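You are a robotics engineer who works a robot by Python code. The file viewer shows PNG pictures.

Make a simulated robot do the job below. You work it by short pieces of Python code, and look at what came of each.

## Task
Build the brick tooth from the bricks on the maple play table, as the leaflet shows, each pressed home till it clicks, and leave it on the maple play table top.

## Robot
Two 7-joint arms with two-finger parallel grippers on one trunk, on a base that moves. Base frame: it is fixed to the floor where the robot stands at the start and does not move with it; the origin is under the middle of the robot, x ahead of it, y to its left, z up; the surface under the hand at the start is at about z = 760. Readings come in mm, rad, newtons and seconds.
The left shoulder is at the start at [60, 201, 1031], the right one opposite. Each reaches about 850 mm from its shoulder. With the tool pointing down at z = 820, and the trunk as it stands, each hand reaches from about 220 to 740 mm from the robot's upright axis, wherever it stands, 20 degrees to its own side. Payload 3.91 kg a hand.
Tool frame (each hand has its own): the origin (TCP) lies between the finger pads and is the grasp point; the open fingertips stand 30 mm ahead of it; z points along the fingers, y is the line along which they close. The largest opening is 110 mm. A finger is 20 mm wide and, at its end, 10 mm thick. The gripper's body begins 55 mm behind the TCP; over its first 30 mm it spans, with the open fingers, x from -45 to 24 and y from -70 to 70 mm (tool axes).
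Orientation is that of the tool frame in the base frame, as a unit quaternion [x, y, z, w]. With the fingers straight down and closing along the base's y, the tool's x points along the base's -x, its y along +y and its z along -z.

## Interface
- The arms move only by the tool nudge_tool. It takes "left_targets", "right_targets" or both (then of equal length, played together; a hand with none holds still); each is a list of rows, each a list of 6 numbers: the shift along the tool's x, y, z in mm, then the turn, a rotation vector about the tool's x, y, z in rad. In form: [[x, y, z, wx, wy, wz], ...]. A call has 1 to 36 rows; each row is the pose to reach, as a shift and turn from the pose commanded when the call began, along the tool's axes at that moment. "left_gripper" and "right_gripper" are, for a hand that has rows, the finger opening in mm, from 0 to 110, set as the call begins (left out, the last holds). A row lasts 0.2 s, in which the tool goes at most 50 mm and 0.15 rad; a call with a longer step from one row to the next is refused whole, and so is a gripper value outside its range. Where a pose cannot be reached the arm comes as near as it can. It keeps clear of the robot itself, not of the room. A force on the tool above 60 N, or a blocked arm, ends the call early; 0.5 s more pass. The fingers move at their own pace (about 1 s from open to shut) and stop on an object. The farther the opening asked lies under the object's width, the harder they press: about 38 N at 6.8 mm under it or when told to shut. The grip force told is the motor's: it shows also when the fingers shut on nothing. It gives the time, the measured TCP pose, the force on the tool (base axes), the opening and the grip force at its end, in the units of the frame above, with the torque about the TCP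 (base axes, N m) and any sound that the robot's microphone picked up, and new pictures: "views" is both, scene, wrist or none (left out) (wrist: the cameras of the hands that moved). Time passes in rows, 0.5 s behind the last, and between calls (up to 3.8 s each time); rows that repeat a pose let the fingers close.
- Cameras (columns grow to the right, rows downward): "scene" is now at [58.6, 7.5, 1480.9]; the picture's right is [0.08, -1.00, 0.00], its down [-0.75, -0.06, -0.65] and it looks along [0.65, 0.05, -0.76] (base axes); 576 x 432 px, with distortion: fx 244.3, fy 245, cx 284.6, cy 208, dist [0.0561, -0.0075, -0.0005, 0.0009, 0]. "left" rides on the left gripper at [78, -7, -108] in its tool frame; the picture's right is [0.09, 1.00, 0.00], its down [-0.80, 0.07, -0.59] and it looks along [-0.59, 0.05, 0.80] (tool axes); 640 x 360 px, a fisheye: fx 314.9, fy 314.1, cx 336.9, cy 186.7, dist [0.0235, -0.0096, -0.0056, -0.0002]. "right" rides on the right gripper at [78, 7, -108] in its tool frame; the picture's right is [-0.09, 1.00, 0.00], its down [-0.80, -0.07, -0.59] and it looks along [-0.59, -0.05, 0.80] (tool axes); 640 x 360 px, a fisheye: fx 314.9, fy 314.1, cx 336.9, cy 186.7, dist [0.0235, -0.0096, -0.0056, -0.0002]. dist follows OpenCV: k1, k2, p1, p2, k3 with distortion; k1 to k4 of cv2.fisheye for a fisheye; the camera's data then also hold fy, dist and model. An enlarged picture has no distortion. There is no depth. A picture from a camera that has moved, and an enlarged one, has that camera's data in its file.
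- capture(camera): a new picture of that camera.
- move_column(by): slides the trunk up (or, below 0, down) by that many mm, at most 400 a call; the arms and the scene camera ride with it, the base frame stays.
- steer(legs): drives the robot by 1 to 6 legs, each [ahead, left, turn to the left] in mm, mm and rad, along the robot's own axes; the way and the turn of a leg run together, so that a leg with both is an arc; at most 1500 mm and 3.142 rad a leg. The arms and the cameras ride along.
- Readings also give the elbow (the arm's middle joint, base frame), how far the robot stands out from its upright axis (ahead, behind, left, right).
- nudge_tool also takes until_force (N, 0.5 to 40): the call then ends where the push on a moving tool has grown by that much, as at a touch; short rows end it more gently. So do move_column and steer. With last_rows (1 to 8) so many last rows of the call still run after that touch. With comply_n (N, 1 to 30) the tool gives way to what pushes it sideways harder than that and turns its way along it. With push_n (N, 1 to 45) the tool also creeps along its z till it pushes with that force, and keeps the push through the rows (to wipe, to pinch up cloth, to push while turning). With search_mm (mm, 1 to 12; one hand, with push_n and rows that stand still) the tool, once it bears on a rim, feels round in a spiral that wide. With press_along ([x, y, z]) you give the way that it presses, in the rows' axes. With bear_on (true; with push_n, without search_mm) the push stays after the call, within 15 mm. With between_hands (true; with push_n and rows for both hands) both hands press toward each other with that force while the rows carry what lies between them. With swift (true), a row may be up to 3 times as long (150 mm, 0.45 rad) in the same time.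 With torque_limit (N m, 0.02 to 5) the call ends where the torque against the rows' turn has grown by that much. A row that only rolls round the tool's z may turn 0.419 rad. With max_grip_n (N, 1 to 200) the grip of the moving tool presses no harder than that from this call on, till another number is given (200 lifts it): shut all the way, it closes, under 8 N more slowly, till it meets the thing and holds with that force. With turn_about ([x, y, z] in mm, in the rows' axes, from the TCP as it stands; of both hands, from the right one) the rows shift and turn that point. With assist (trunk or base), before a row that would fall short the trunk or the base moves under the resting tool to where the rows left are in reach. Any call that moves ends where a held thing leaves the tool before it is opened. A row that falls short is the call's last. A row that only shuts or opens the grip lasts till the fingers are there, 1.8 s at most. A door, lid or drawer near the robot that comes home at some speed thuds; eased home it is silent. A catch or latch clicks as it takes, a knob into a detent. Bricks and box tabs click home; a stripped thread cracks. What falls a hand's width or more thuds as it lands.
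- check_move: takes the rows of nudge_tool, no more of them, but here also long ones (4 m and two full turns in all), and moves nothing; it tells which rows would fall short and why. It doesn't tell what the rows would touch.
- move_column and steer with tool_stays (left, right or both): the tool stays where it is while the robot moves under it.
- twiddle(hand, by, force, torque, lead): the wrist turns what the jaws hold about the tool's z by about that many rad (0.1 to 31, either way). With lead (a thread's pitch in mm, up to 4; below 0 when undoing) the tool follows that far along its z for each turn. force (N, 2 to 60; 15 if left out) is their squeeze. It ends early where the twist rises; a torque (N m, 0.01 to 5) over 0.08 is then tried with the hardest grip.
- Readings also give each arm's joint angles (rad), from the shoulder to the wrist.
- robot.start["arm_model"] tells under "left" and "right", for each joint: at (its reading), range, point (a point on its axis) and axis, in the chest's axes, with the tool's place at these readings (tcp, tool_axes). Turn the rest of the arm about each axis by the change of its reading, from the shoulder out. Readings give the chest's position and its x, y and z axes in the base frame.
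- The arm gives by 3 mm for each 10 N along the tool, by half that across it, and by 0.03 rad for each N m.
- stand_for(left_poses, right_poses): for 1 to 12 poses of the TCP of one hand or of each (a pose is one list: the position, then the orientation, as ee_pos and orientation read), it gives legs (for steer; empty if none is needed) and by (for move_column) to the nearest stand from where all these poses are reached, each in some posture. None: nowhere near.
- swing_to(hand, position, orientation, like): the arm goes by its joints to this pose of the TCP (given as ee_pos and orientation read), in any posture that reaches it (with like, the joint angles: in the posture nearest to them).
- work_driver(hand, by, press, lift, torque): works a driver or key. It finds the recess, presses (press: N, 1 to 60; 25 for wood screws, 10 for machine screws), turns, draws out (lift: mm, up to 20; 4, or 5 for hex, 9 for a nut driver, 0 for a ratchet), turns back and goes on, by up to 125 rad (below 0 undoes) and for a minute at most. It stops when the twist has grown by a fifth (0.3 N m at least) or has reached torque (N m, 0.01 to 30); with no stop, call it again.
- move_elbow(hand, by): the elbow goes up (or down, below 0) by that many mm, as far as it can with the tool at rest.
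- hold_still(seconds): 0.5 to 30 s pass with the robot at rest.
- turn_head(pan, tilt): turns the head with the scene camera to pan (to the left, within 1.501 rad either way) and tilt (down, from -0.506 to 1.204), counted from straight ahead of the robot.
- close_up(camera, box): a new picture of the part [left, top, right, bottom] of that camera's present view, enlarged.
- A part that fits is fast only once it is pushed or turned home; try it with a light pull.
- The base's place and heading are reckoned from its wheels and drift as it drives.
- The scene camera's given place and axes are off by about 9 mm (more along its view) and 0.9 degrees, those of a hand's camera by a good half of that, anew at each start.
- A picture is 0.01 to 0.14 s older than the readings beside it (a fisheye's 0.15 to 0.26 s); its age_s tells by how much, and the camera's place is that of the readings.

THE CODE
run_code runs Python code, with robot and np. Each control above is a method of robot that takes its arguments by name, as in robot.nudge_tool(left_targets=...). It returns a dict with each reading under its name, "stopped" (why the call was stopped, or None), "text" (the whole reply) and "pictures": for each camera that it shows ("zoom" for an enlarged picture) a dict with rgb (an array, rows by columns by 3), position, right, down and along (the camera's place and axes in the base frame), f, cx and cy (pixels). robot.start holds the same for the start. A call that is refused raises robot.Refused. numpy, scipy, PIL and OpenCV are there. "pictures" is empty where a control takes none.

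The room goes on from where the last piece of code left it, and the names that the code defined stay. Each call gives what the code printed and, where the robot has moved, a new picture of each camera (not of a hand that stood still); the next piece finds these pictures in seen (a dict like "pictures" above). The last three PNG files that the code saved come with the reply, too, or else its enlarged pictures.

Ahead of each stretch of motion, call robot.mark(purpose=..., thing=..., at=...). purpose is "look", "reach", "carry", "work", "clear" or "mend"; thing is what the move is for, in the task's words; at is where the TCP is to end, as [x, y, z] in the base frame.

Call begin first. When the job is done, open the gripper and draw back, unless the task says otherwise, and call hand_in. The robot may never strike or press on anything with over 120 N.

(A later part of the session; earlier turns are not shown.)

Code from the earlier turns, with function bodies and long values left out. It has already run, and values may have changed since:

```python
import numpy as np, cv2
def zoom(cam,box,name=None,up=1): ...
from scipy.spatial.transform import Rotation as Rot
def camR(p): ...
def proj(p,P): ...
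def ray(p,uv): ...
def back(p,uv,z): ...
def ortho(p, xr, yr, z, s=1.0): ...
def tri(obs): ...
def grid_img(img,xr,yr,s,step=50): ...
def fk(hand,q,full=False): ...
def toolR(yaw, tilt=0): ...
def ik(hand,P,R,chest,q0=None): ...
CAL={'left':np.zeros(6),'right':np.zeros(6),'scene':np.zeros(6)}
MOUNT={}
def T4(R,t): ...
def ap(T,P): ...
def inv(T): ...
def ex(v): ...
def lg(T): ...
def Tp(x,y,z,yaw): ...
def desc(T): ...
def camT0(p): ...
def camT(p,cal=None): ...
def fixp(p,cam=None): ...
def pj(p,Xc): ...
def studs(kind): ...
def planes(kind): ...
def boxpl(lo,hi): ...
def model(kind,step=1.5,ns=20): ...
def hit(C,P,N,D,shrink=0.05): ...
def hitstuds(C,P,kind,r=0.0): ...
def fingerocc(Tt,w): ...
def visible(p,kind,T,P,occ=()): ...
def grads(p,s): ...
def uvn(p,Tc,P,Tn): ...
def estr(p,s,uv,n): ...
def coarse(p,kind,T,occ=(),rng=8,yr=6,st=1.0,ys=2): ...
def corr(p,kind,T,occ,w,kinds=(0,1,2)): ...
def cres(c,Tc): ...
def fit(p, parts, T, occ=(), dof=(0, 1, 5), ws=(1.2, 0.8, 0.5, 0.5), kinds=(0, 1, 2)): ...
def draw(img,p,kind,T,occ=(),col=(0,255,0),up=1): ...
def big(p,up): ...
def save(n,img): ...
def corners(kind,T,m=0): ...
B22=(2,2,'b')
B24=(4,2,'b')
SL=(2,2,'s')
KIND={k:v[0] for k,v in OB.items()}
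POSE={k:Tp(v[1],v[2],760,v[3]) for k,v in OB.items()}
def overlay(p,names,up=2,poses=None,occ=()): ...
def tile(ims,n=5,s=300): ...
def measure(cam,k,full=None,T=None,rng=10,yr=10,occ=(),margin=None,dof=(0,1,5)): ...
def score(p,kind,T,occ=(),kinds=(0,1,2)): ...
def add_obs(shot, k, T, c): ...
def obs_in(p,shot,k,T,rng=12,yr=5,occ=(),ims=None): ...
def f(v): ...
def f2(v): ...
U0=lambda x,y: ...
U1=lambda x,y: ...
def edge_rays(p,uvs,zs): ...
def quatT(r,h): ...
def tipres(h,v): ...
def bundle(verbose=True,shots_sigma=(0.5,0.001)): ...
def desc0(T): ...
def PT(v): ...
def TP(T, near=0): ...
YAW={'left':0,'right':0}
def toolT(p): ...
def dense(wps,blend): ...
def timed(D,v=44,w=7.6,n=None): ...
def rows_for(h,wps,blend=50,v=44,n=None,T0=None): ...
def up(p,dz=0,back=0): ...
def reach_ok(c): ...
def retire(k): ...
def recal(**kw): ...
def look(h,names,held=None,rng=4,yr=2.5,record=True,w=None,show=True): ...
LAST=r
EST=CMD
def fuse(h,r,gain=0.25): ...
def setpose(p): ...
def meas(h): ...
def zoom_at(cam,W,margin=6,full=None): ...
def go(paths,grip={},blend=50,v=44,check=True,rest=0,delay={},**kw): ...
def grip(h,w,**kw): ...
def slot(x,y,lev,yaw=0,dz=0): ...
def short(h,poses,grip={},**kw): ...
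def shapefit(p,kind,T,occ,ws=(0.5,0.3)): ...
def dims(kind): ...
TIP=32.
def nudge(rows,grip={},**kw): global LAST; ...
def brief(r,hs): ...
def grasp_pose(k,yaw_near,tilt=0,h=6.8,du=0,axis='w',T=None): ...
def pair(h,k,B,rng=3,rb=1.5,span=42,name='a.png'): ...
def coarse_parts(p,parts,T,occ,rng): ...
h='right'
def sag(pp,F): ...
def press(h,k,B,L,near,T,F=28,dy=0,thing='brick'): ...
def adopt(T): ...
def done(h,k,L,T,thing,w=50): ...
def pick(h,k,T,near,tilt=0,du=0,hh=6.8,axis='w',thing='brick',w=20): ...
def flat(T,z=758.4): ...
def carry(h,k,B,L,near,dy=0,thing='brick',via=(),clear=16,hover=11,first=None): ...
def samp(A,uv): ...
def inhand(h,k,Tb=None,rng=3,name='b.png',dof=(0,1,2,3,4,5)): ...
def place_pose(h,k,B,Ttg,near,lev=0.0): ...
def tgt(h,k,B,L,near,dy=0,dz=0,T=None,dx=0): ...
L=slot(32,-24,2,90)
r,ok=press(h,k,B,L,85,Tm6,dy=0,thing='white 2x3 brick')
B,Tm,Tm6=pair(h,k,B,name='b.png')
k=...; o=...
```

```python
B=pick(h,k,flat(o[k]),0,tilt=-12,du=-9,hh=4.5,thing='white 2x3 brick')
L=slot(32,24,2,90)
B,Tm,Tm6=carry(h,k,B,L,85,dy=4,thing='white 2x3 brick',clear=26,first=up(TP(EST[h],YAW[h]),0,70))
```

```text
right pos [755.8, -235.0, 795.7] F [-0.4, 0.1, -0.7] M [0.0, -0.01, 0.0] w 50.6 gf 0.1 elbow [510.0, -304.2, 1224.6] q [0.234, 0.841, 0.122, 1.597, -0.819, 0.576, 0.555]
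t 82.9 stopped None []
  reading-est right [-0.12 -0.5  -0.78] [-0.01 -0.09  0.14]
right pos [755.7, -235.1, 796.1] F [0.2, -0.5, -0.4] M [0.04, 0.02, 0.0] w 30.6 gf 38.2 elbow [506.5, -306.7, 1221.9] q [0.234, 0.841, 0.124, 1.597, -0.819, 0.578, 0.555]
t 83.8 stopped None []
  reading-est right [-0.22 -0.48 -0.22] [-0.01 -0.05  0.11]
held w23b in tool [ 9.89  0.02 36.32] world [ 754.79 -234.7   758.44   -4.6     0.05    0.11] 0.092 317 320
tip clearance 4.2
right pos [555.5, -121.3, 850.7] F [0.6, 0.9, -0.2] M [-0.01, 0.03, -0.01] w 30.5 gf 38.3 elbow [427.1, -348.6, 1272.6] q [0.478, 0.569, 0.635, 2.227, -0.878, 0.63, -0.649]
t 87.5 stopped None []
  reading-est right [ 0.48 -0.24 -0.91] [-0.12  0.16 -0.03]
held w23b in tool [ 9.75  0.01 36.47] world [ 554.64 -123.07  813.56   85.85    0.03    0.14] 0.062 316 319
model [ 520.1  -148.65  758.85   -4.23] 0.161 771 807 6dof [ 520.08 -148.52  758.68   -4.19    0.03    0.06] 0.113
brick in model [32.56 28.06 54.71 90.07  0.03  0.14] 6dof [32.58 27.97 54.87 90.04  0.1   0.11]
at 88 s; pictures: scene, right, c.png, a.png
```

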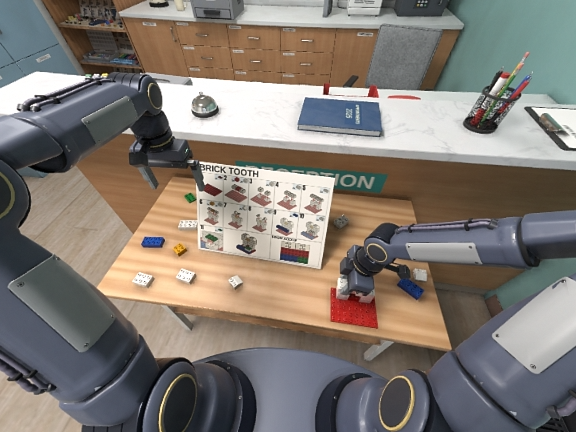

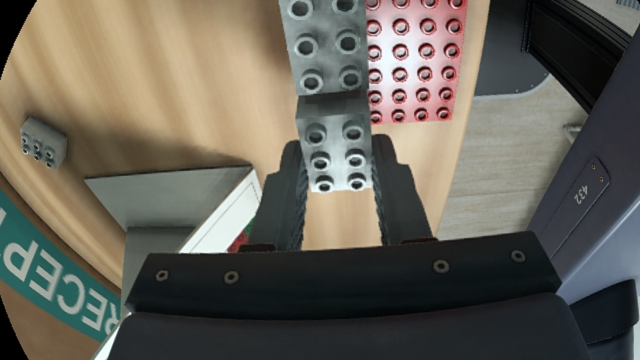

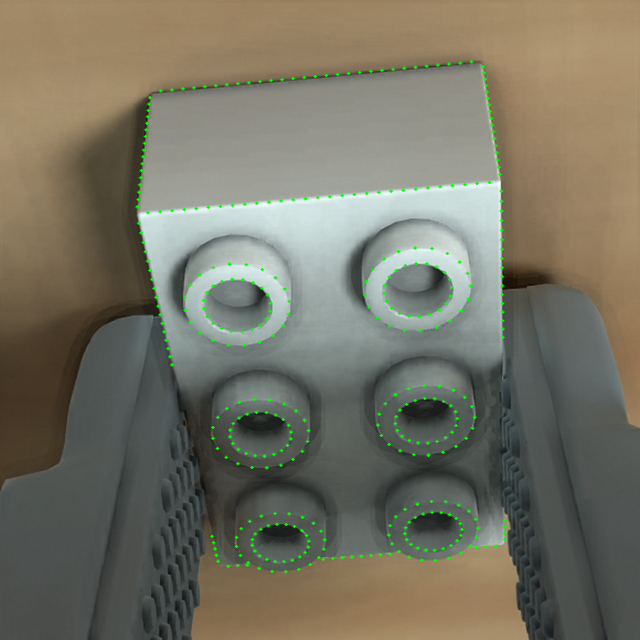

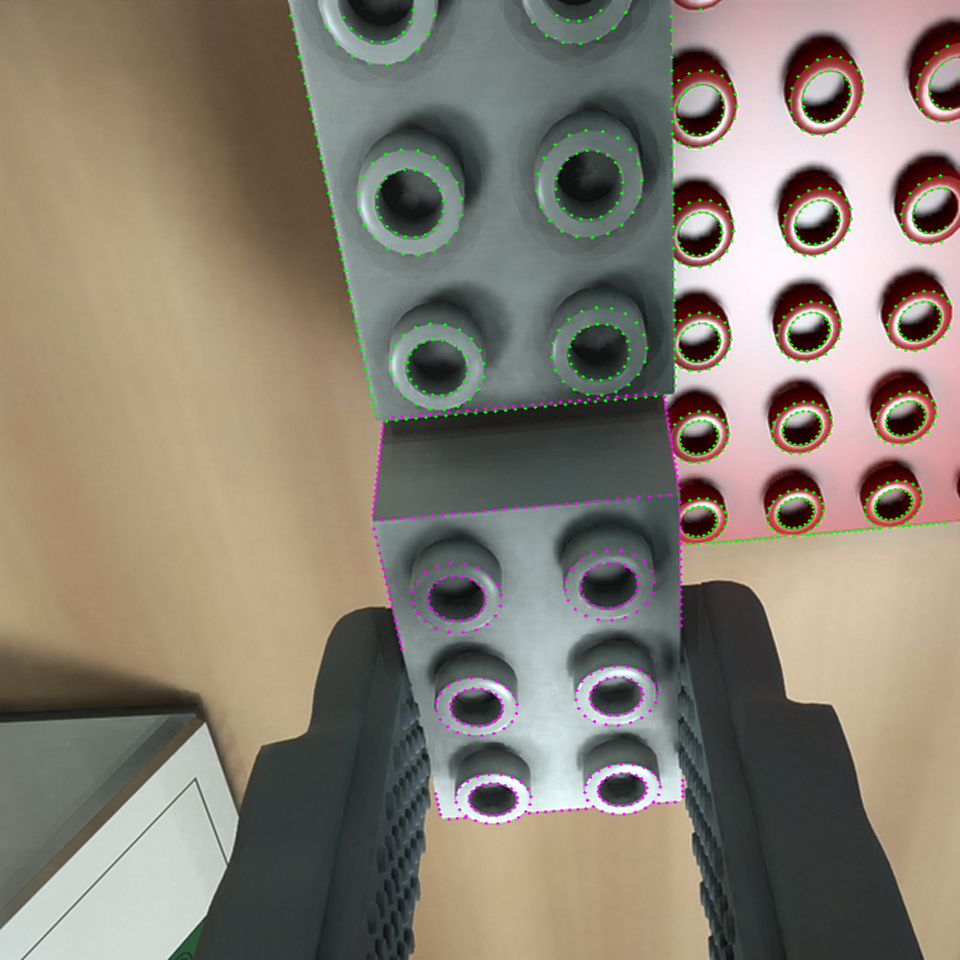

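```python
adopt(Tm)
r,ok=press(h,k,B,L,85,Tm6,dy=0.1,thing='white 2x3 brick')
B,Tm,Tm6=pair(h,k,B,name='b.png')
src4=r'''
def obox(o,ex_,ey,ez):
    o=np.array(o,float);E=np.array([ex_,ey,ez],float);Ln=np.linalg.norm(E,axis=1)
    U,_,Vt=np.linalg.svd((E/Ln[:,None]).T); return (o+E.sum(0)/2,U@Vt,Ln/2)
lu=np.array([48.,424.5,0]); lb=np.array([424.5,-48,0])/427.2
tu=np.array([np.sin(np.radians(4.75)),np.cos(np.radians(4.75)),0]); tb=np.array([tu[1],-tu[0],0])
ROOM={'leaflet':obox([637,-60,759],lu,lb*151+[0,0,266],(lb*266-[0,0,151])/306*5),
 'leafbase':obox([637,-60,757],lu,lb*192,[0,0,6]),
 'leafstrut':obox(np.array([637,-60,759])+lu*0.2+lb*120,lu*0.6,lb*62,[0,0,215]),
 'countertop':obox(np.array([875,120,1043])-tu*1200,tu*2400,tb*400,[0,0,45]),
 'counter':obox(np.array([1010,120,0])-tu*1200,tu*2400,tb*100,[0,0,1043]),
 'table':obox([436,-383,730],tu*1000,tb*540,[0,0,28.6]),
 'cooler':obox([175,-880,0],[320,-26,0],[28,345,0],[0,0,1130])}
def sdist(P,b):
    q=np.abs((P-b[0])@b[1])-b[2]; return np.linalg.norm(np.maximum(q,0),axis=1)+np.minimum(q.max(1),0)
def boxpts(lo,hi,st=8):
    ax=[np.linspace(a,b,max(int((b-a)/st)+1,2)) for a,b in zip(lo,hi)]; X=np.stack(np.meshgrid(*ax,indexing='ij'),-1).reshape(-1,3)
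    return X[((np.abs(X-lo)<1e-6)|(np.abs(X-hi)<1e-6)).any(1)]
def handpts(h,w):
    o={}; s=7 if h=='right' else -7
    o['finger']=np.concatenate([boxpts((-10,w/2,8),(10,w/2+10,TIP),4),boxpts((-10,-w/2-10,8),(10,-w/2,TIP),4),boxpts((-11,w/2,-55),(11,w/2+17,8),6),boxpts((-11,-w/2-17,-55),(11,-w/2,8),6)])
    y=max(63,w/2+15)
    o['body']=np.concatenate([boxpts((-45,-y,-85),(24,y,-55)),boxpts((-48,-65,-125),(34,65,-85))])
    o['camera']=np.concatenate([boxpts((60,s-19,-135),(103,s+19,-92)),boxpts((30,s-12,-165),(95,s+12,-120))])
    o['wrist']=np.array([(r*np.cos(t),r*np.sin(t),z) for z,r in((-125,45),(-145,45),(-165,48),(-185,56),(-205,58),(-225,56),(-250,40)) for t in np.arange(24)*np.pi/12])
    return o
def clearance(h,pts,w,skip=(),held=None,arm=True):
    ob=dict(ROOM)
    for j in KIND:
        if j in skip: continue
        a,b,H=dims(KIND[j]); T=POSE[j]; ob[j]=(ap(T,[0,0,(H+4.5)/2]),T[:3,:3],np.array([a,b,(H+4.5)/2]))
    HP=handpts(h,w); res={}
    if held is not None:
        a,b,H=dims(KIND[held[0]]); HP['held']=ap(held[1],boxpts((-a,-b,0),(a,b,H),6))
    q=np.array(LAST[h+'_joint angles']); ch=np.array(LAST['chest position'])
    for i,p in enumerate(pts):
        T=PT(p); W={n:(ap(T,P),0) for n,P in HP.items()}
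        if arm:
            q,e=ik(h,T[:3,3],T[:3,:3],ch,q); J=fk(h,q,True)[2]+ch
            W['forearm']=(np.linspace(J[3],J[5],10),58); W['upper']=(np.linspace(J[1],J[3],8),70)
        for n,(P,r) in W.items():
            for m,b in ob.items():
                d=sdist(P,b).min()-r
                if d<res.get((n,m),(99,))[0]: res[(n,m)]=(round(float(d),1),i)
    print(h,len(pts),'rows',[(k,v) for k,v in sorted(res.items(),key=lambda x:x[1]) if v[0]<35][:12])
def plan(h,wps,w,blend=50,T0=None,**kw):
    rows,pts=rows_for(h,wps,blend,T0=T0); clearance(h,pts,w,**kw); return pts
'''
open('col.py','w').write(src4); exec(src4)
f=robot.capture(camera='left')['pictures']['left']; f['cam']='left'; Tc=toolT(f); Tq=quatT(LAST,'left'); EST['left']=Tc@ex(lg(inv(Tc)@Tq)/2); print(TP(EST['left']))
gl=grasp_pose('w24a',-90,-10,hh if False else 4.5,du=5); print(gl)
pathL=[[700,450,990,-55,-6,0],up(gl,0,90),up(gl,0,34)]
pts=plan('left',pathL+[gl],50,[70,40,5],skip=('w24a',))
```

```text
right pos [553.8, -124.9, 840.7] F [0.3, -0.5, 2.5] M [0.03, -0.02, -0.01] w 30.5 gf 37.8 elbow [428.6, -349.9, 1261.6] q [0.478, 0.59, 0.602, 2.231, -0.913, 0.602, -0.644]
t 89.8 stopped None ['heard: click']
held w23b in tool [ 9.78  0.   36.41] world [ 553.77 -126.98  802.07   85.84   -0.01    0.05] 0.065 275 279
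model [ 520.08 -148.9   758.47   -4.22] 0.149 812 852 6dof [ 520.05 -148.79  758.35   -4.19    0.03    0.05] 0.116
brick in model [31.99 24.34 43.6  90.07 -0.01  0.05] 6dof [32.01 24.25 43.72 90.03  0.05  0.02]
[ 688.47  334.86 1079.08    0.      0.07   -0.  ]
[773.8  432.76 796.35 -85.07 -10.     0.  ]
left 16 rows [(('finger', 'table'), (4.5, 15))]
at 90 s; pictures: scene, right, b.png
```

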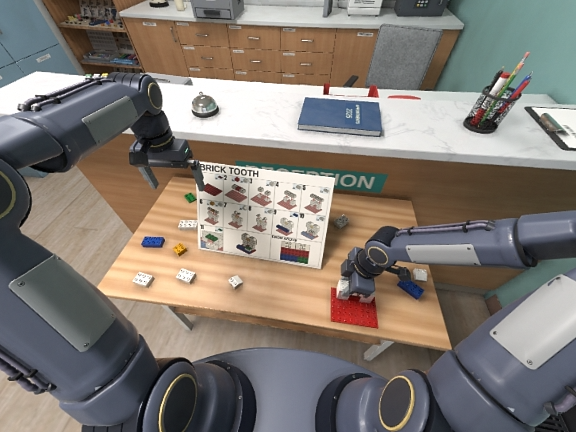

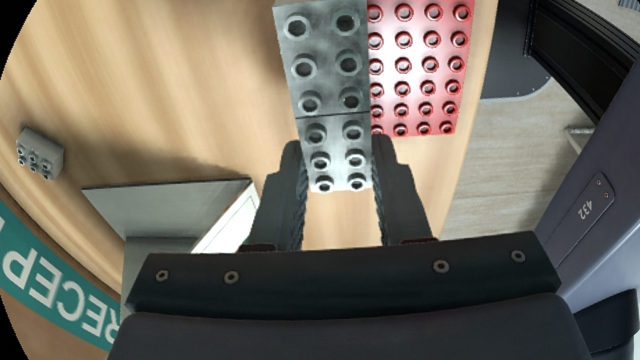

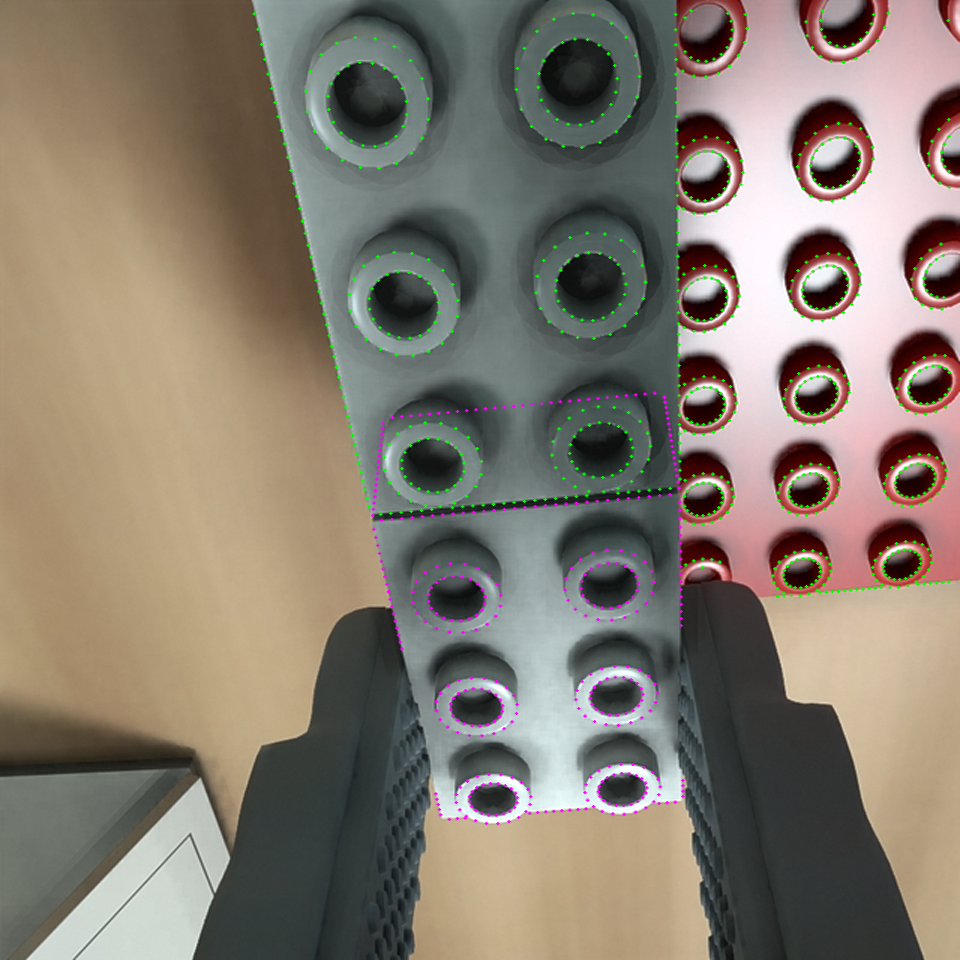

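```python
cur=done(h,k,L,Tm,'white 2x3 brick')
gs=grasp_pose('slb',90,0,4.0,du=3); print(gs)
pathR=[up(cur,42),up(gs,70)+np.array([-25,0,0,0,0,0]),up(gs,34)]
plan('right',pathR,50,[22,30],skip=('slb','w23b'))
robot.mark(purpose='reach',thing='white 2x4 brick',at=gl[:3].round(1).tolist())
r=go({'right':pathR,'left':pathL},{'left':52},blend={'right':[22,30],'left':[70,40]},rest=2)
o=look('left',['w24a','blb','org','grn'],rng=6)
```

```text
right pos [554.0, -124.9, 840.7] F [0.2, 0.7, -0.4] M [0.04, 0.01, -0.01] w 49.4 gf 0.1 elbow [428.6, -349.9, 1261.6] q [0.476, 0.592, 0.6, 2.231, -0.916, 0.6, -0.642]
t 90.6 stopped None []
  reading-est right [0.09 0.54 0.28] [-0.24  0.13 -0.05]
[ 757.38 -307.34  794.6    90.23    0.      0.  ]
right 10 rows [(('finger', 'w22d'), (14.2, 0)), (('finger', 'w23a'), (18.2, 2)), (('forearm', 'countertop'), (24.5, 9)), (('wrist', 'countertop'), (25.8, 9)), (('finger', 'w22b'), (31.3, 0)), (('finger', 'red'), (32.2, 0))]
right pos [757.2, -308.0, 829.5] F [-1.0, 0.0, 0.5] M [0.01, -0.01, -0.01] w 49.4 gf 0.2 elbow [481.5, -380.0, 1179.7] q [0.576, 0.902, 0.562, 1.34, -0.897, 1.096, -1.309]
left pos [771.1, 437.5, 830.5] F [0.7, 0.5, -0.3] M [0.0, 0.0, 0.02] w 52.6 gf 0.1 elbow [494.2, 424.8, 1180.6] q [0.515, 0.908, 0.187, 1.075, -0.339, 1.105, -1.747]
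t 94.8 stopped None []
  reading-est right [0.05 0.08 0.38] [ 0.02 -0.21  0.3 ]
  reading-est left [-2.11 -0.39  0.14] [ 0.22 -0.05 -0.07]
left15 w24a [772.31 420.67 759.44  94.98] was [774.7  422.24 758.6   94.93] 0.09 451 452 True
left15 blb [692.81 517.35 757.92  91.45] was [695.76 519.01 758.6   91.44] 0.07 225 225 True
left15 org [669.35 415.94 757.87  50.34] was [672.51 418.28 758.6   50.67] 0.11 249 249 True
left15 grn [914.34 463.13 760.23  43.75] was [916.44 464.82 758.6   43.76] 0.09 329 329 True
at 95 s; pictures: scene, right, left, a.png
```

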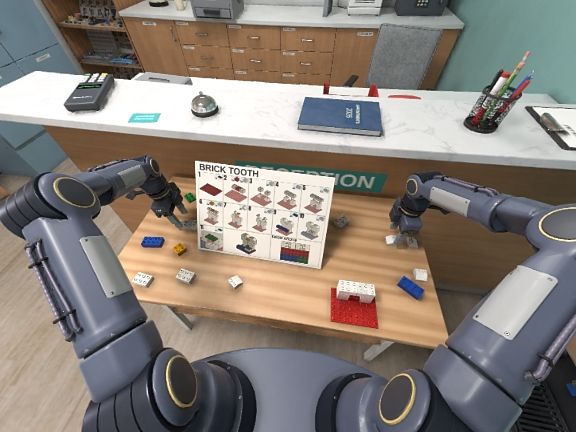

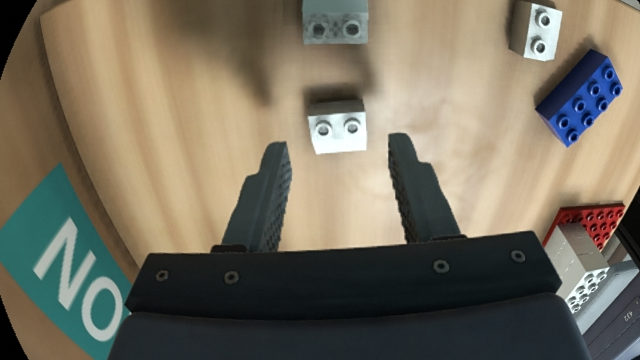

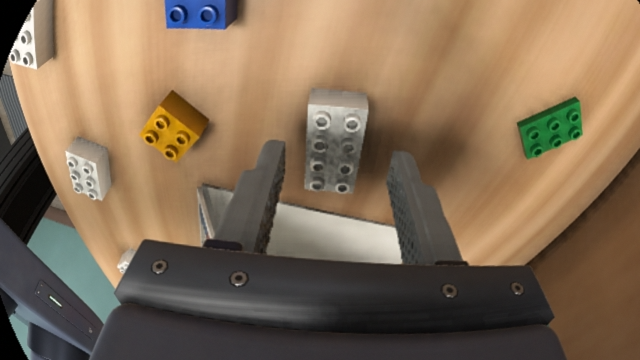

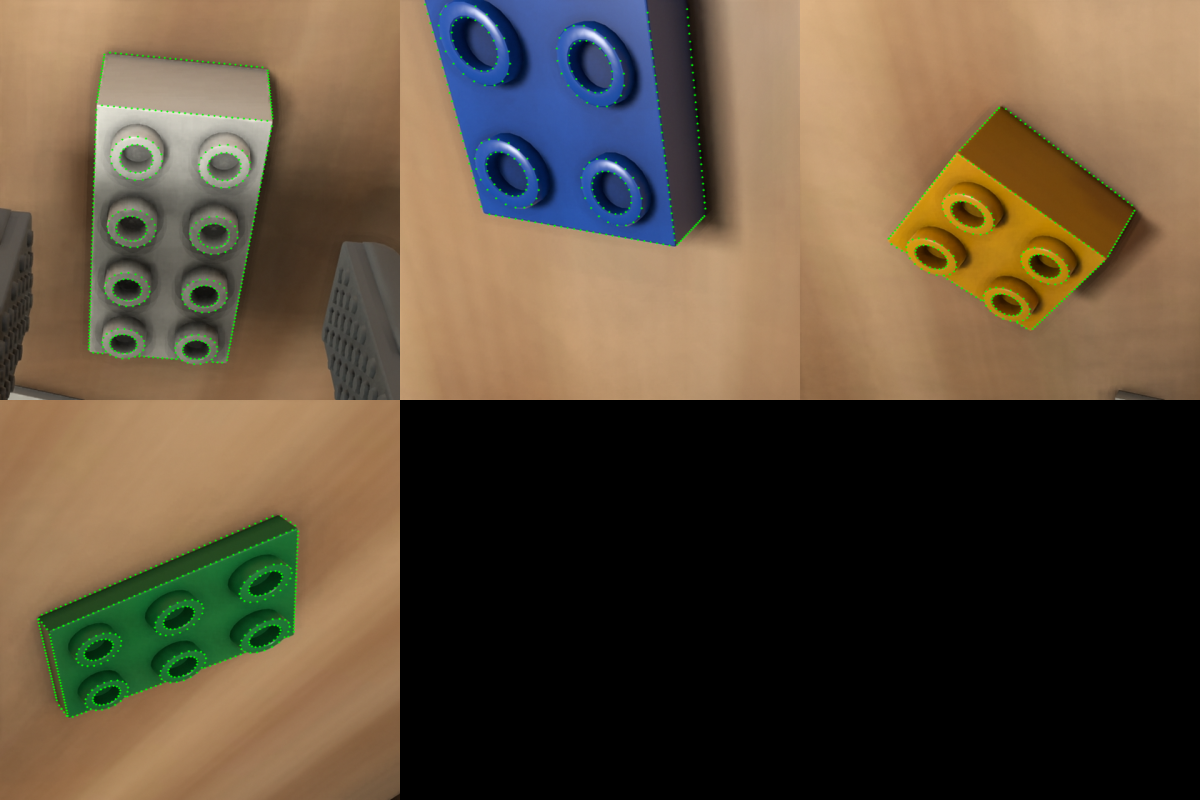

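```python
Tt,fl=meas('left'); Tt,fr=meas('right')
xr=(420,1100);yr=(-450,650)
save('a.png',grid_img(ortho(fixp(fl),xr,yr,759,1.3),xr,yr,1.3))
save('b.png',grid_img(ortho(fixp(fr),xr,yr,759,1.3),xr,yr,1.3))
p=zoom('left',[150,150,640,360],'c.png',1.6)
```

```text
at 95 s; pictures: a.png, b.png, c.png
```

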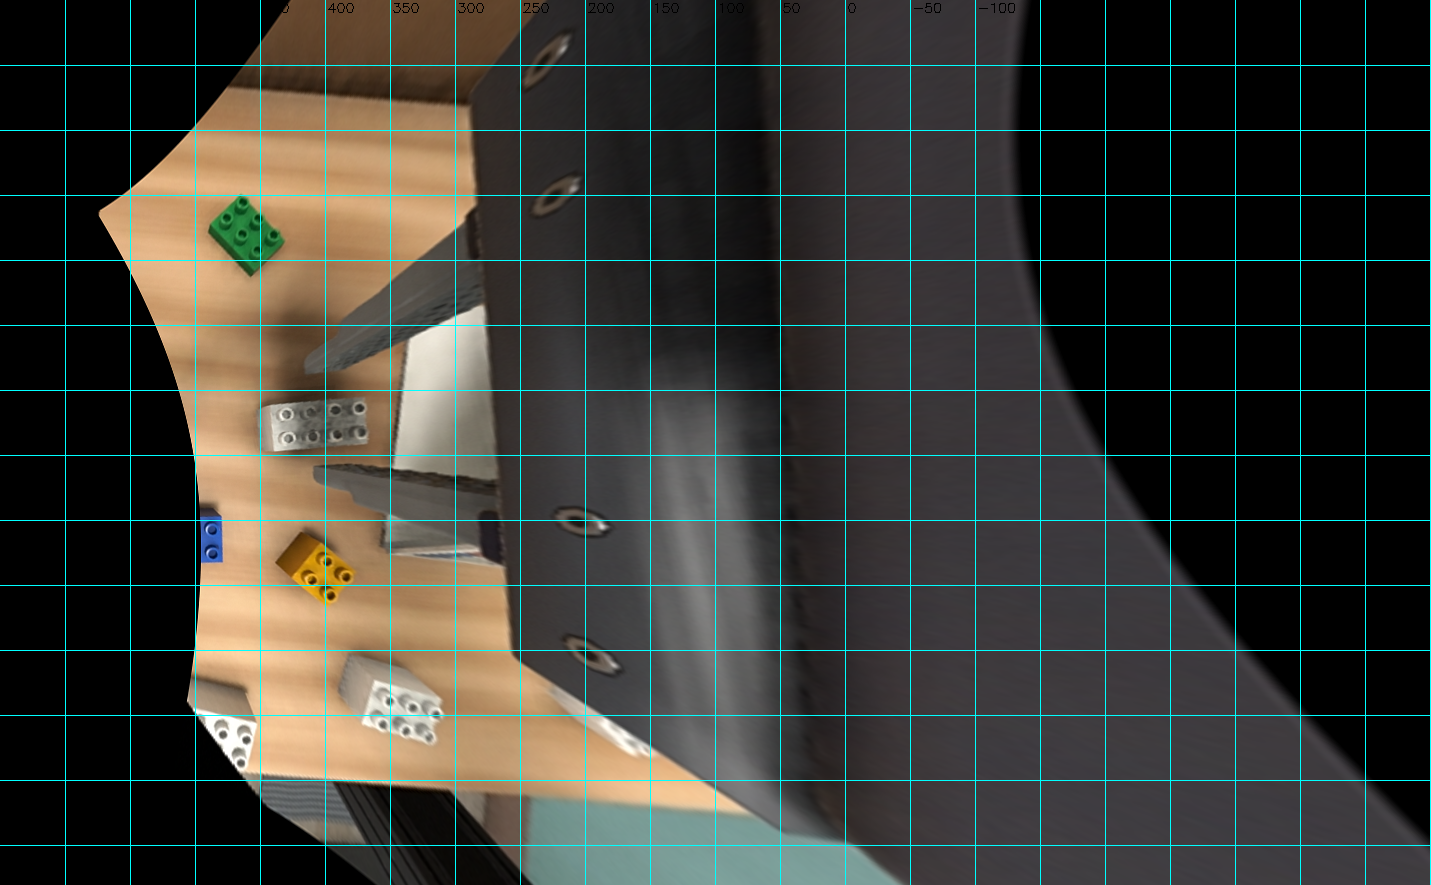

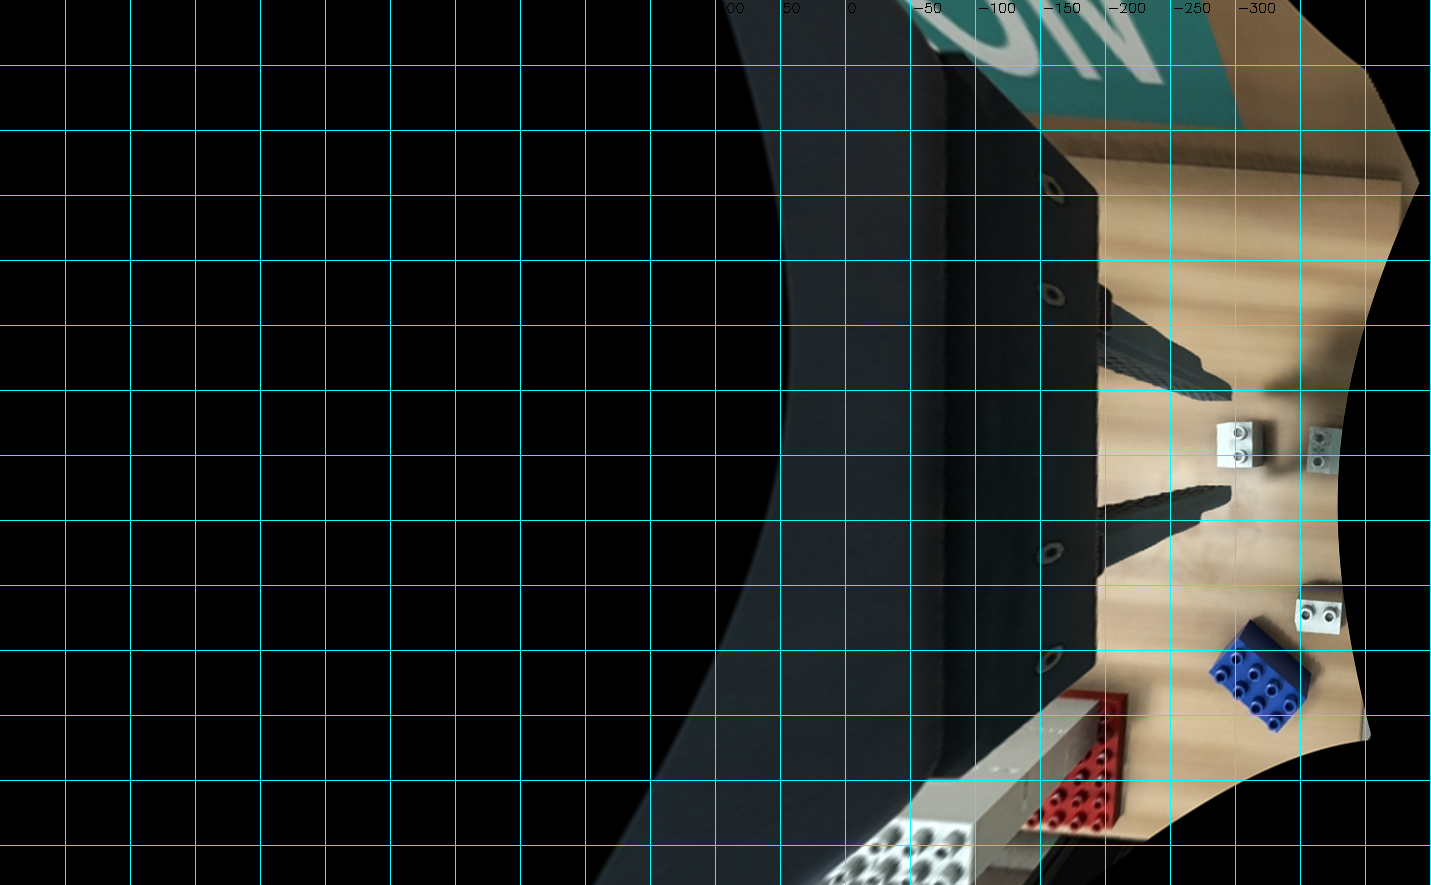

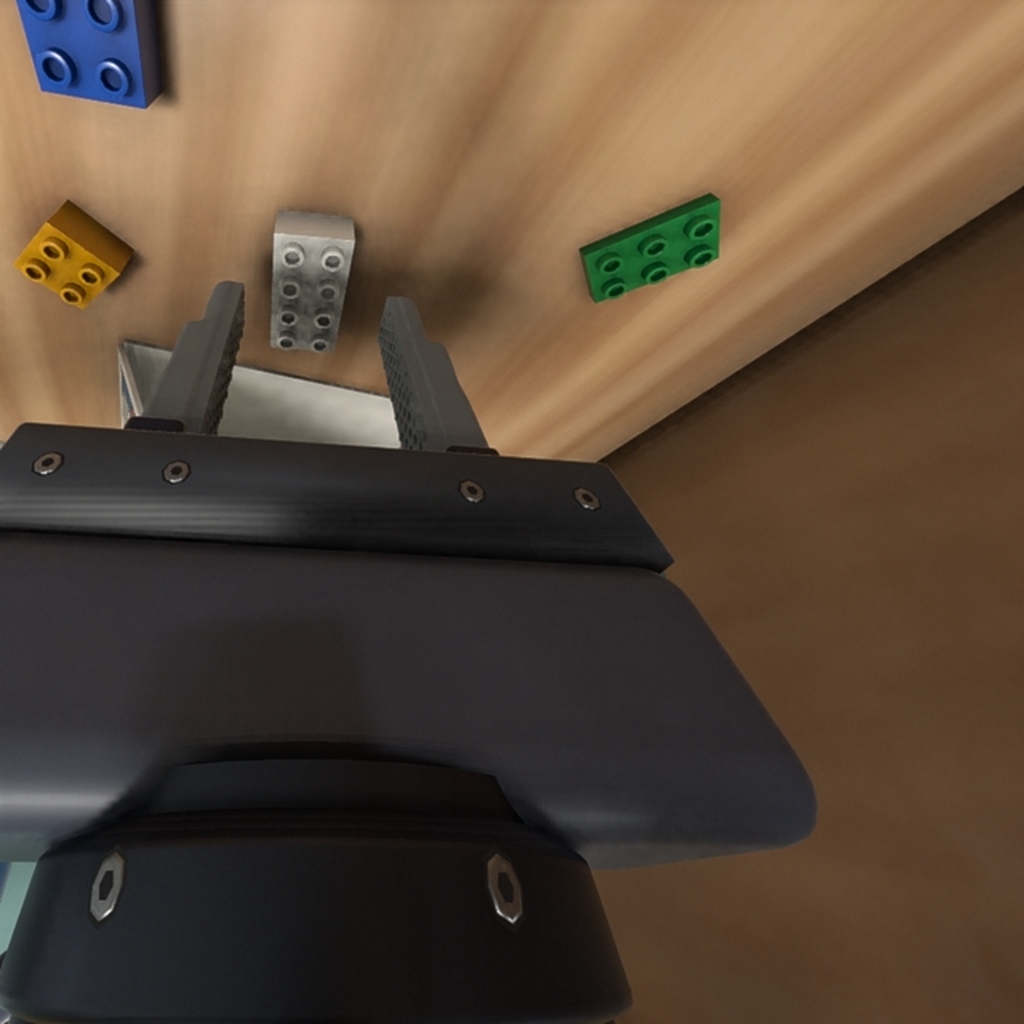

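```python
for kk in o: POSE[kk]=flat(o[kk],758.6)
def cover(h,pose,w=52):
    T=PT(pose); C=T@MOUNT[h]@ex(CAL[h]); p=dict(fl,position=C[:3,3],right=C[:3,0],down=C[:3,1],along=C[:3,2])
    xs=np.arange(1020,700,-20); ys=np.arange(360,-100,-20); X,Y=np.meshgrid(xs,ys,indexing='ij'); P=np.stack([X,Y,np.full_like(X,765)],-1).reshape(-1,3).astype(float)
    uv=proj(p,P); v=(uv[:,0]>0)&(uv[:,0]<640)&(uv[:,1]>0)&(uv[:,1]<360)
    for To,pl,_ in fingerocc(T,w)+[(T,boxpl((-48,-65,-250),(34,65,-85)),None)]: v&=~hit(ap(inv(To),C[:3,3]),ap(inv(To),P),*pl)
    for n in('leaflet','leafstrut'):
        c,R,hs=ROOM[n]; v&=~hit((C[:3,3]-c)@R,(P-c)@R,*boxpl(-hs,hs))
    for x,row in zip(xs,v.reshape(X.shape)): print(x,''.join('#' if a else '.' for a in row))
gl=grasp_pose('w24a',-90,-30,4.0,du=2,T=o['w24a']); print(gl)
cover('left',up(gl,8,34))
plan('left',[up(gl,8,34),gl],52,10,skip=('w24a',));
```

```text
[770.75 438.6  796.15 -85.02 -30.     0.  ]
1020 #########..............
1000 ########...............
980 #######................
960 ######.................
940 ####...................
920 ###..........##........
900 ##........##...........
880 #.......#..............
860 .....#.................
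840 ...##..................
820 #####..................
800 #####..................
780 ############...........
760 ################.......
740 ...#############.......
720 .......................
left 6 rows [(('finger', 'table'), (4.8, 5))]
at 95 s; pictures: none, as the robot has not moved
```

```python
for pose in (gl,up(gl,0,45),up(gl,0,45)+np.array([0,0,0,-15,0,0]),up(gl,0,45)+np.array([0,0,0,-15,-8,0])):
    print(pose); cover('left',pose,31.5)
```

```text
[770.75 438.6  796.15 -85.02 -30.     0.  ]
1020 ########...............
1000 ########...............
980 ########...............
960 ########...............
940 #######................
920 #####..................
900 ####...................
880 ##.....................
860 #......................
840 .......................
820 ...##..................
800 #####..................
780 #########..............
760 #####..................
740 .......................
720 .......................
[768.79 461.01 835.12 -85.02 -30.     0.  ]
1020 #############..........
1000 ###########............
980 ##########.............
960 ########...............
940 #######................
920 #####..................
900 ####...................
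880 ##.....................
860 #......................
840 .......................
820 ...##..................
800 #####..................
780 ############...........
760 ######.................
740 .......................
720 .......................
[ 768.79  461.01  835.12 -100.02  -30.      0.  ]
1020 ###################....
1000 ##################.....
980 ##################.....
960 ##################.....
940 ##################.....
920 ###############........
900 ############...........
880 #########..............
860 ######.................
840 ###....................
820 #......................
800 .......................
780 #..#########...........
760 ################.......
740 ################.......
720 ...#############.......
[ 768.79  461.01  835.12 -100.02  -38.      0.  ]
1020 #######################
1000 #######################
980 #######################
960 #######################
940 ######################.
920 ###################....
900 ###############........
880 ###########............
860 ######.................
840 #####..................
820 ###....................
800 #......................
780 ###.......##...........
760 #######################
740 #######################
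720 ...####################
at 95 s; pictures: none, as the robot has not moved
```

```python
h='left';k='w24a'
B=pick(h,k,o[k],-90,tilt=-20,du=3,hh=4.0,thing='white 2x4 brick')
cur=TP(EST[h],YAW[h]); lk=np.array([765,470,840,-101,-37,0.])
plan(h,[up(cur,0,22),lk],31.5,15,skip=('w24a',),held=(k,B))
robot.mark(purpose='look',thing='second white 2x4 brick',at=lk[:3].tolist())
r=go({h:[up(cur,0,22),lk]},blend=15,rest=1)
pb=zoom('left',[370,150,560,290],'a.png',1.6); pb['cam']='left'; setpose(pb)
```

```text
left pos [769.1, 433.2, 796.8] F [-0.2, -0.1, -0.1] M [0.0, 0.0, -0.01] w 52.6 gf 0.0 elbow [496.1, 450.6, 1144.2] q [0.62, 1.004, 0.271, 1.005, -0.237, 1.133, -1.866]
t 96.1 stopped None []
  reading-est left [-1.89 -0.96  0.54] [ 0.1  -0.12 -0.  ]
left pos [768.9, 433.4, 796.8] F [0.0, 0.3, 0.5] M [-0.01, 0.0, 0.01] w 30.5 gf 37.6 elbow [493.9, 444.8, 1141.2] q [0.62, 1.004, 0.271, 1.004, -0.237, 1.134, -1.866]
t 96.8 stopped None []
  reading-est left [-1.56 -0.53  0.41] [ 0.15 -0.13 -0.02]
held w24a in tool [-0.57  0.02 41.3 ] world [771.49 419.53 758.57  94.7    0.03  -0.42] 0.087 421 422
tip clearance 5.11
left 6 rows [(('held', 'table'), (10.0, 0)), (('finger', 'table'), (15.2, 0)), (('held', 'leafbase'), (34.4, 0))]
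left pos [764.5, 469.2, 840.0] F [-0.5, 0.1, -0.3] M [0.01, 0.0, 0.0] w 30.5 gf 37.7 elbow [514.1, 455.7, 1072.1] q [0.665, 1.213, 0.384, 0.445, -0.166, 1.747, -2.239]
t 98.5 stopped None []
  reading-est left [ 0.05 -0.94  0.9 ] [-0.08  0.14  0.33]
at 98 s; pictures: scene, left, c.png, a.png
```

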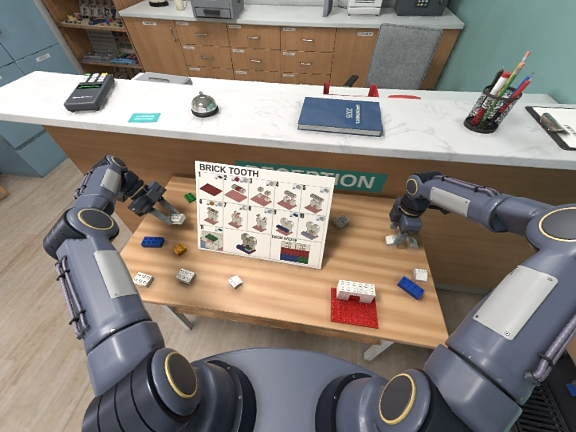

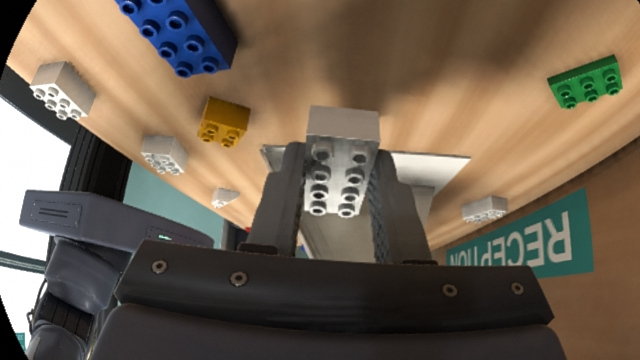

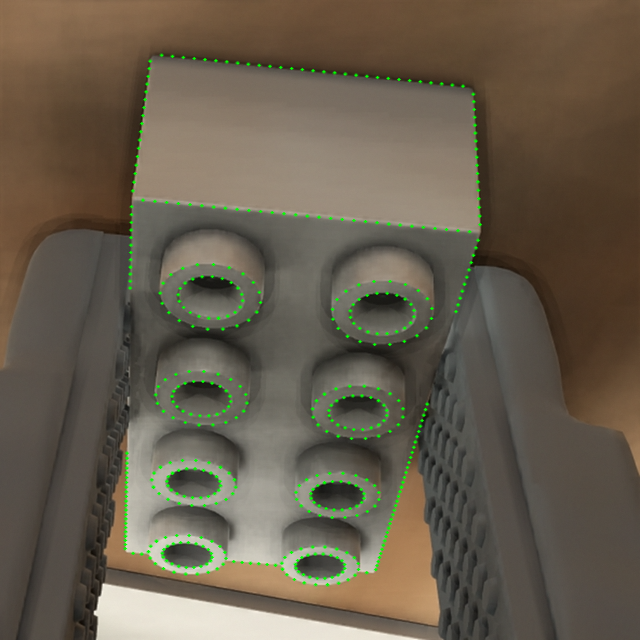

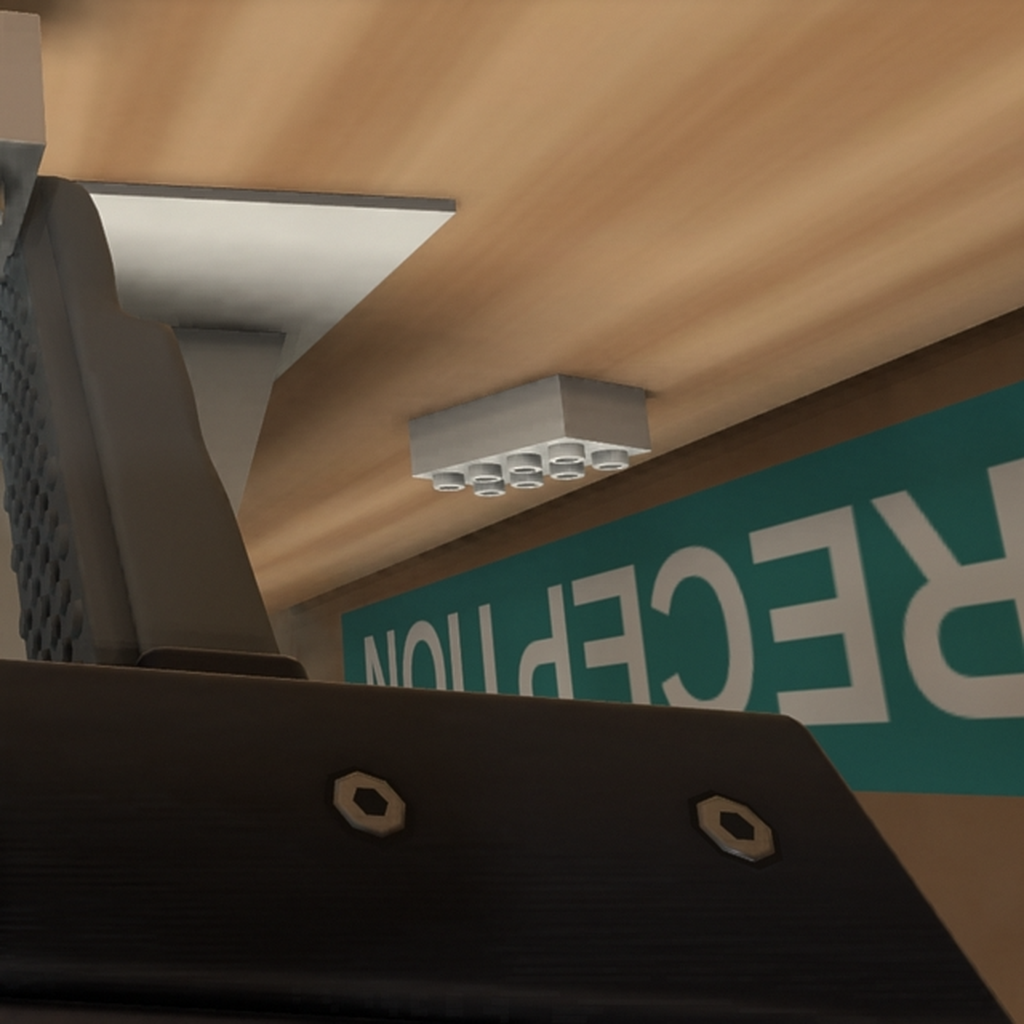

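```python
q=fixp(pb)
Wb=back(q,np.array([(410,420),(558,375),(646,389)])/1.6,758.6); print(Wb, np.linalg.norm(np.diff(Wb,axis=0),axis=1))
print('base corner',back(q,np.array([(456,200),(80,182)])/1.6,758.6),'strut foot',back(q,np.array([(286,333),(178,328)])/1.6,762))
c=(Wb[0]+Wb[2])/2; yaw=np.degrees(np.arctan2(*(Wb[1]-Wb[0])[[1,0]]))
KIND['w24b']=B24; POSE['w24b']=Tp(c[0],c[1],758.6,yaw)
o2=look('left',['w24b'],held='w24a',rng=6,yr=7.5,record=False); print(desc(POSE['w24b']))
pw=zoom('left',[240,100,520,280],'b.png',1.6); pw['cam']='left'; setpose(pw)
```

```text
[[909.95 145.53 758.6 ]
 [936.34 203.29 758.6 ]
 [966.1  190.45 758.6 ]] [63.51 32.41]
base corner [[869.52 331.13 758.6 ]
 [791.24 339.4  758.6 ]] strut foot [[849.95 249.09 762.  ]
 [821.13 251.71 762.  ]]
left16 w24b [936.34 172.07 759.59  66.08] was [938.02 167.99 758.6   65.44] 0.22 365 430 False
[938.02 167.99 758.6   65.44   0.     0.  ]
at 98 s; pictures: a.png, b.png
```

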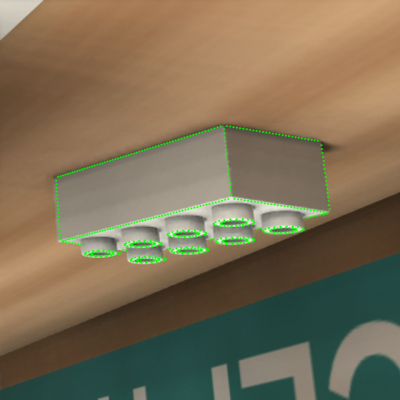

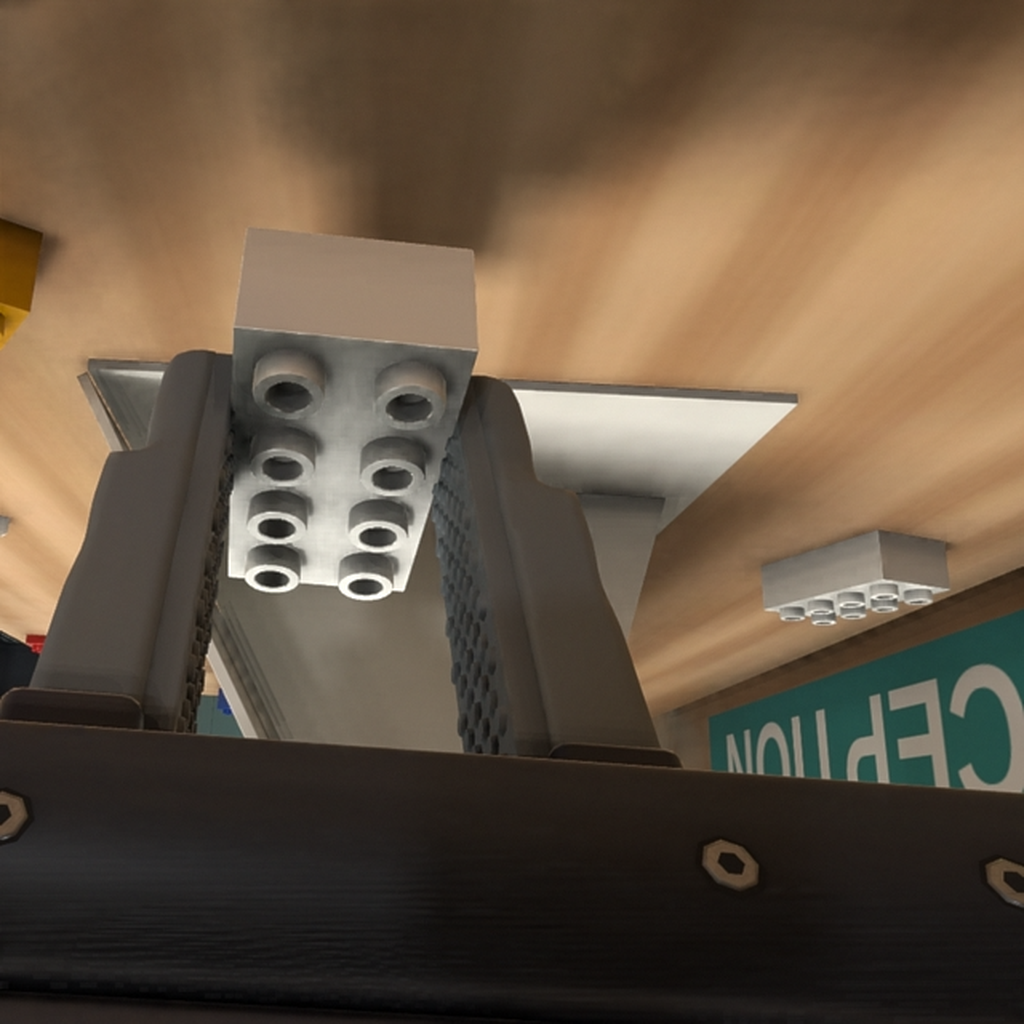

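```python
POSE['w24b']=Tp(937,171,758.6,66)
fullS=robot.capture(camera='scene')['pictures']['scene']
sz=zoom('scene',[185,135,400,215],'a.png',2); sz['cam']='scene'
lw2=zoom('left',[430,170,640,360],'b.png',1.6); lw2['cam']='left'; setpose(lw2)
lw3=zoom('left',[0,150,230,360],'c.png',1.6); lw3['cam']='left'; setpose(lw3)
```

```text
at 98 s; pictures: a.png, b.png, c.png
```

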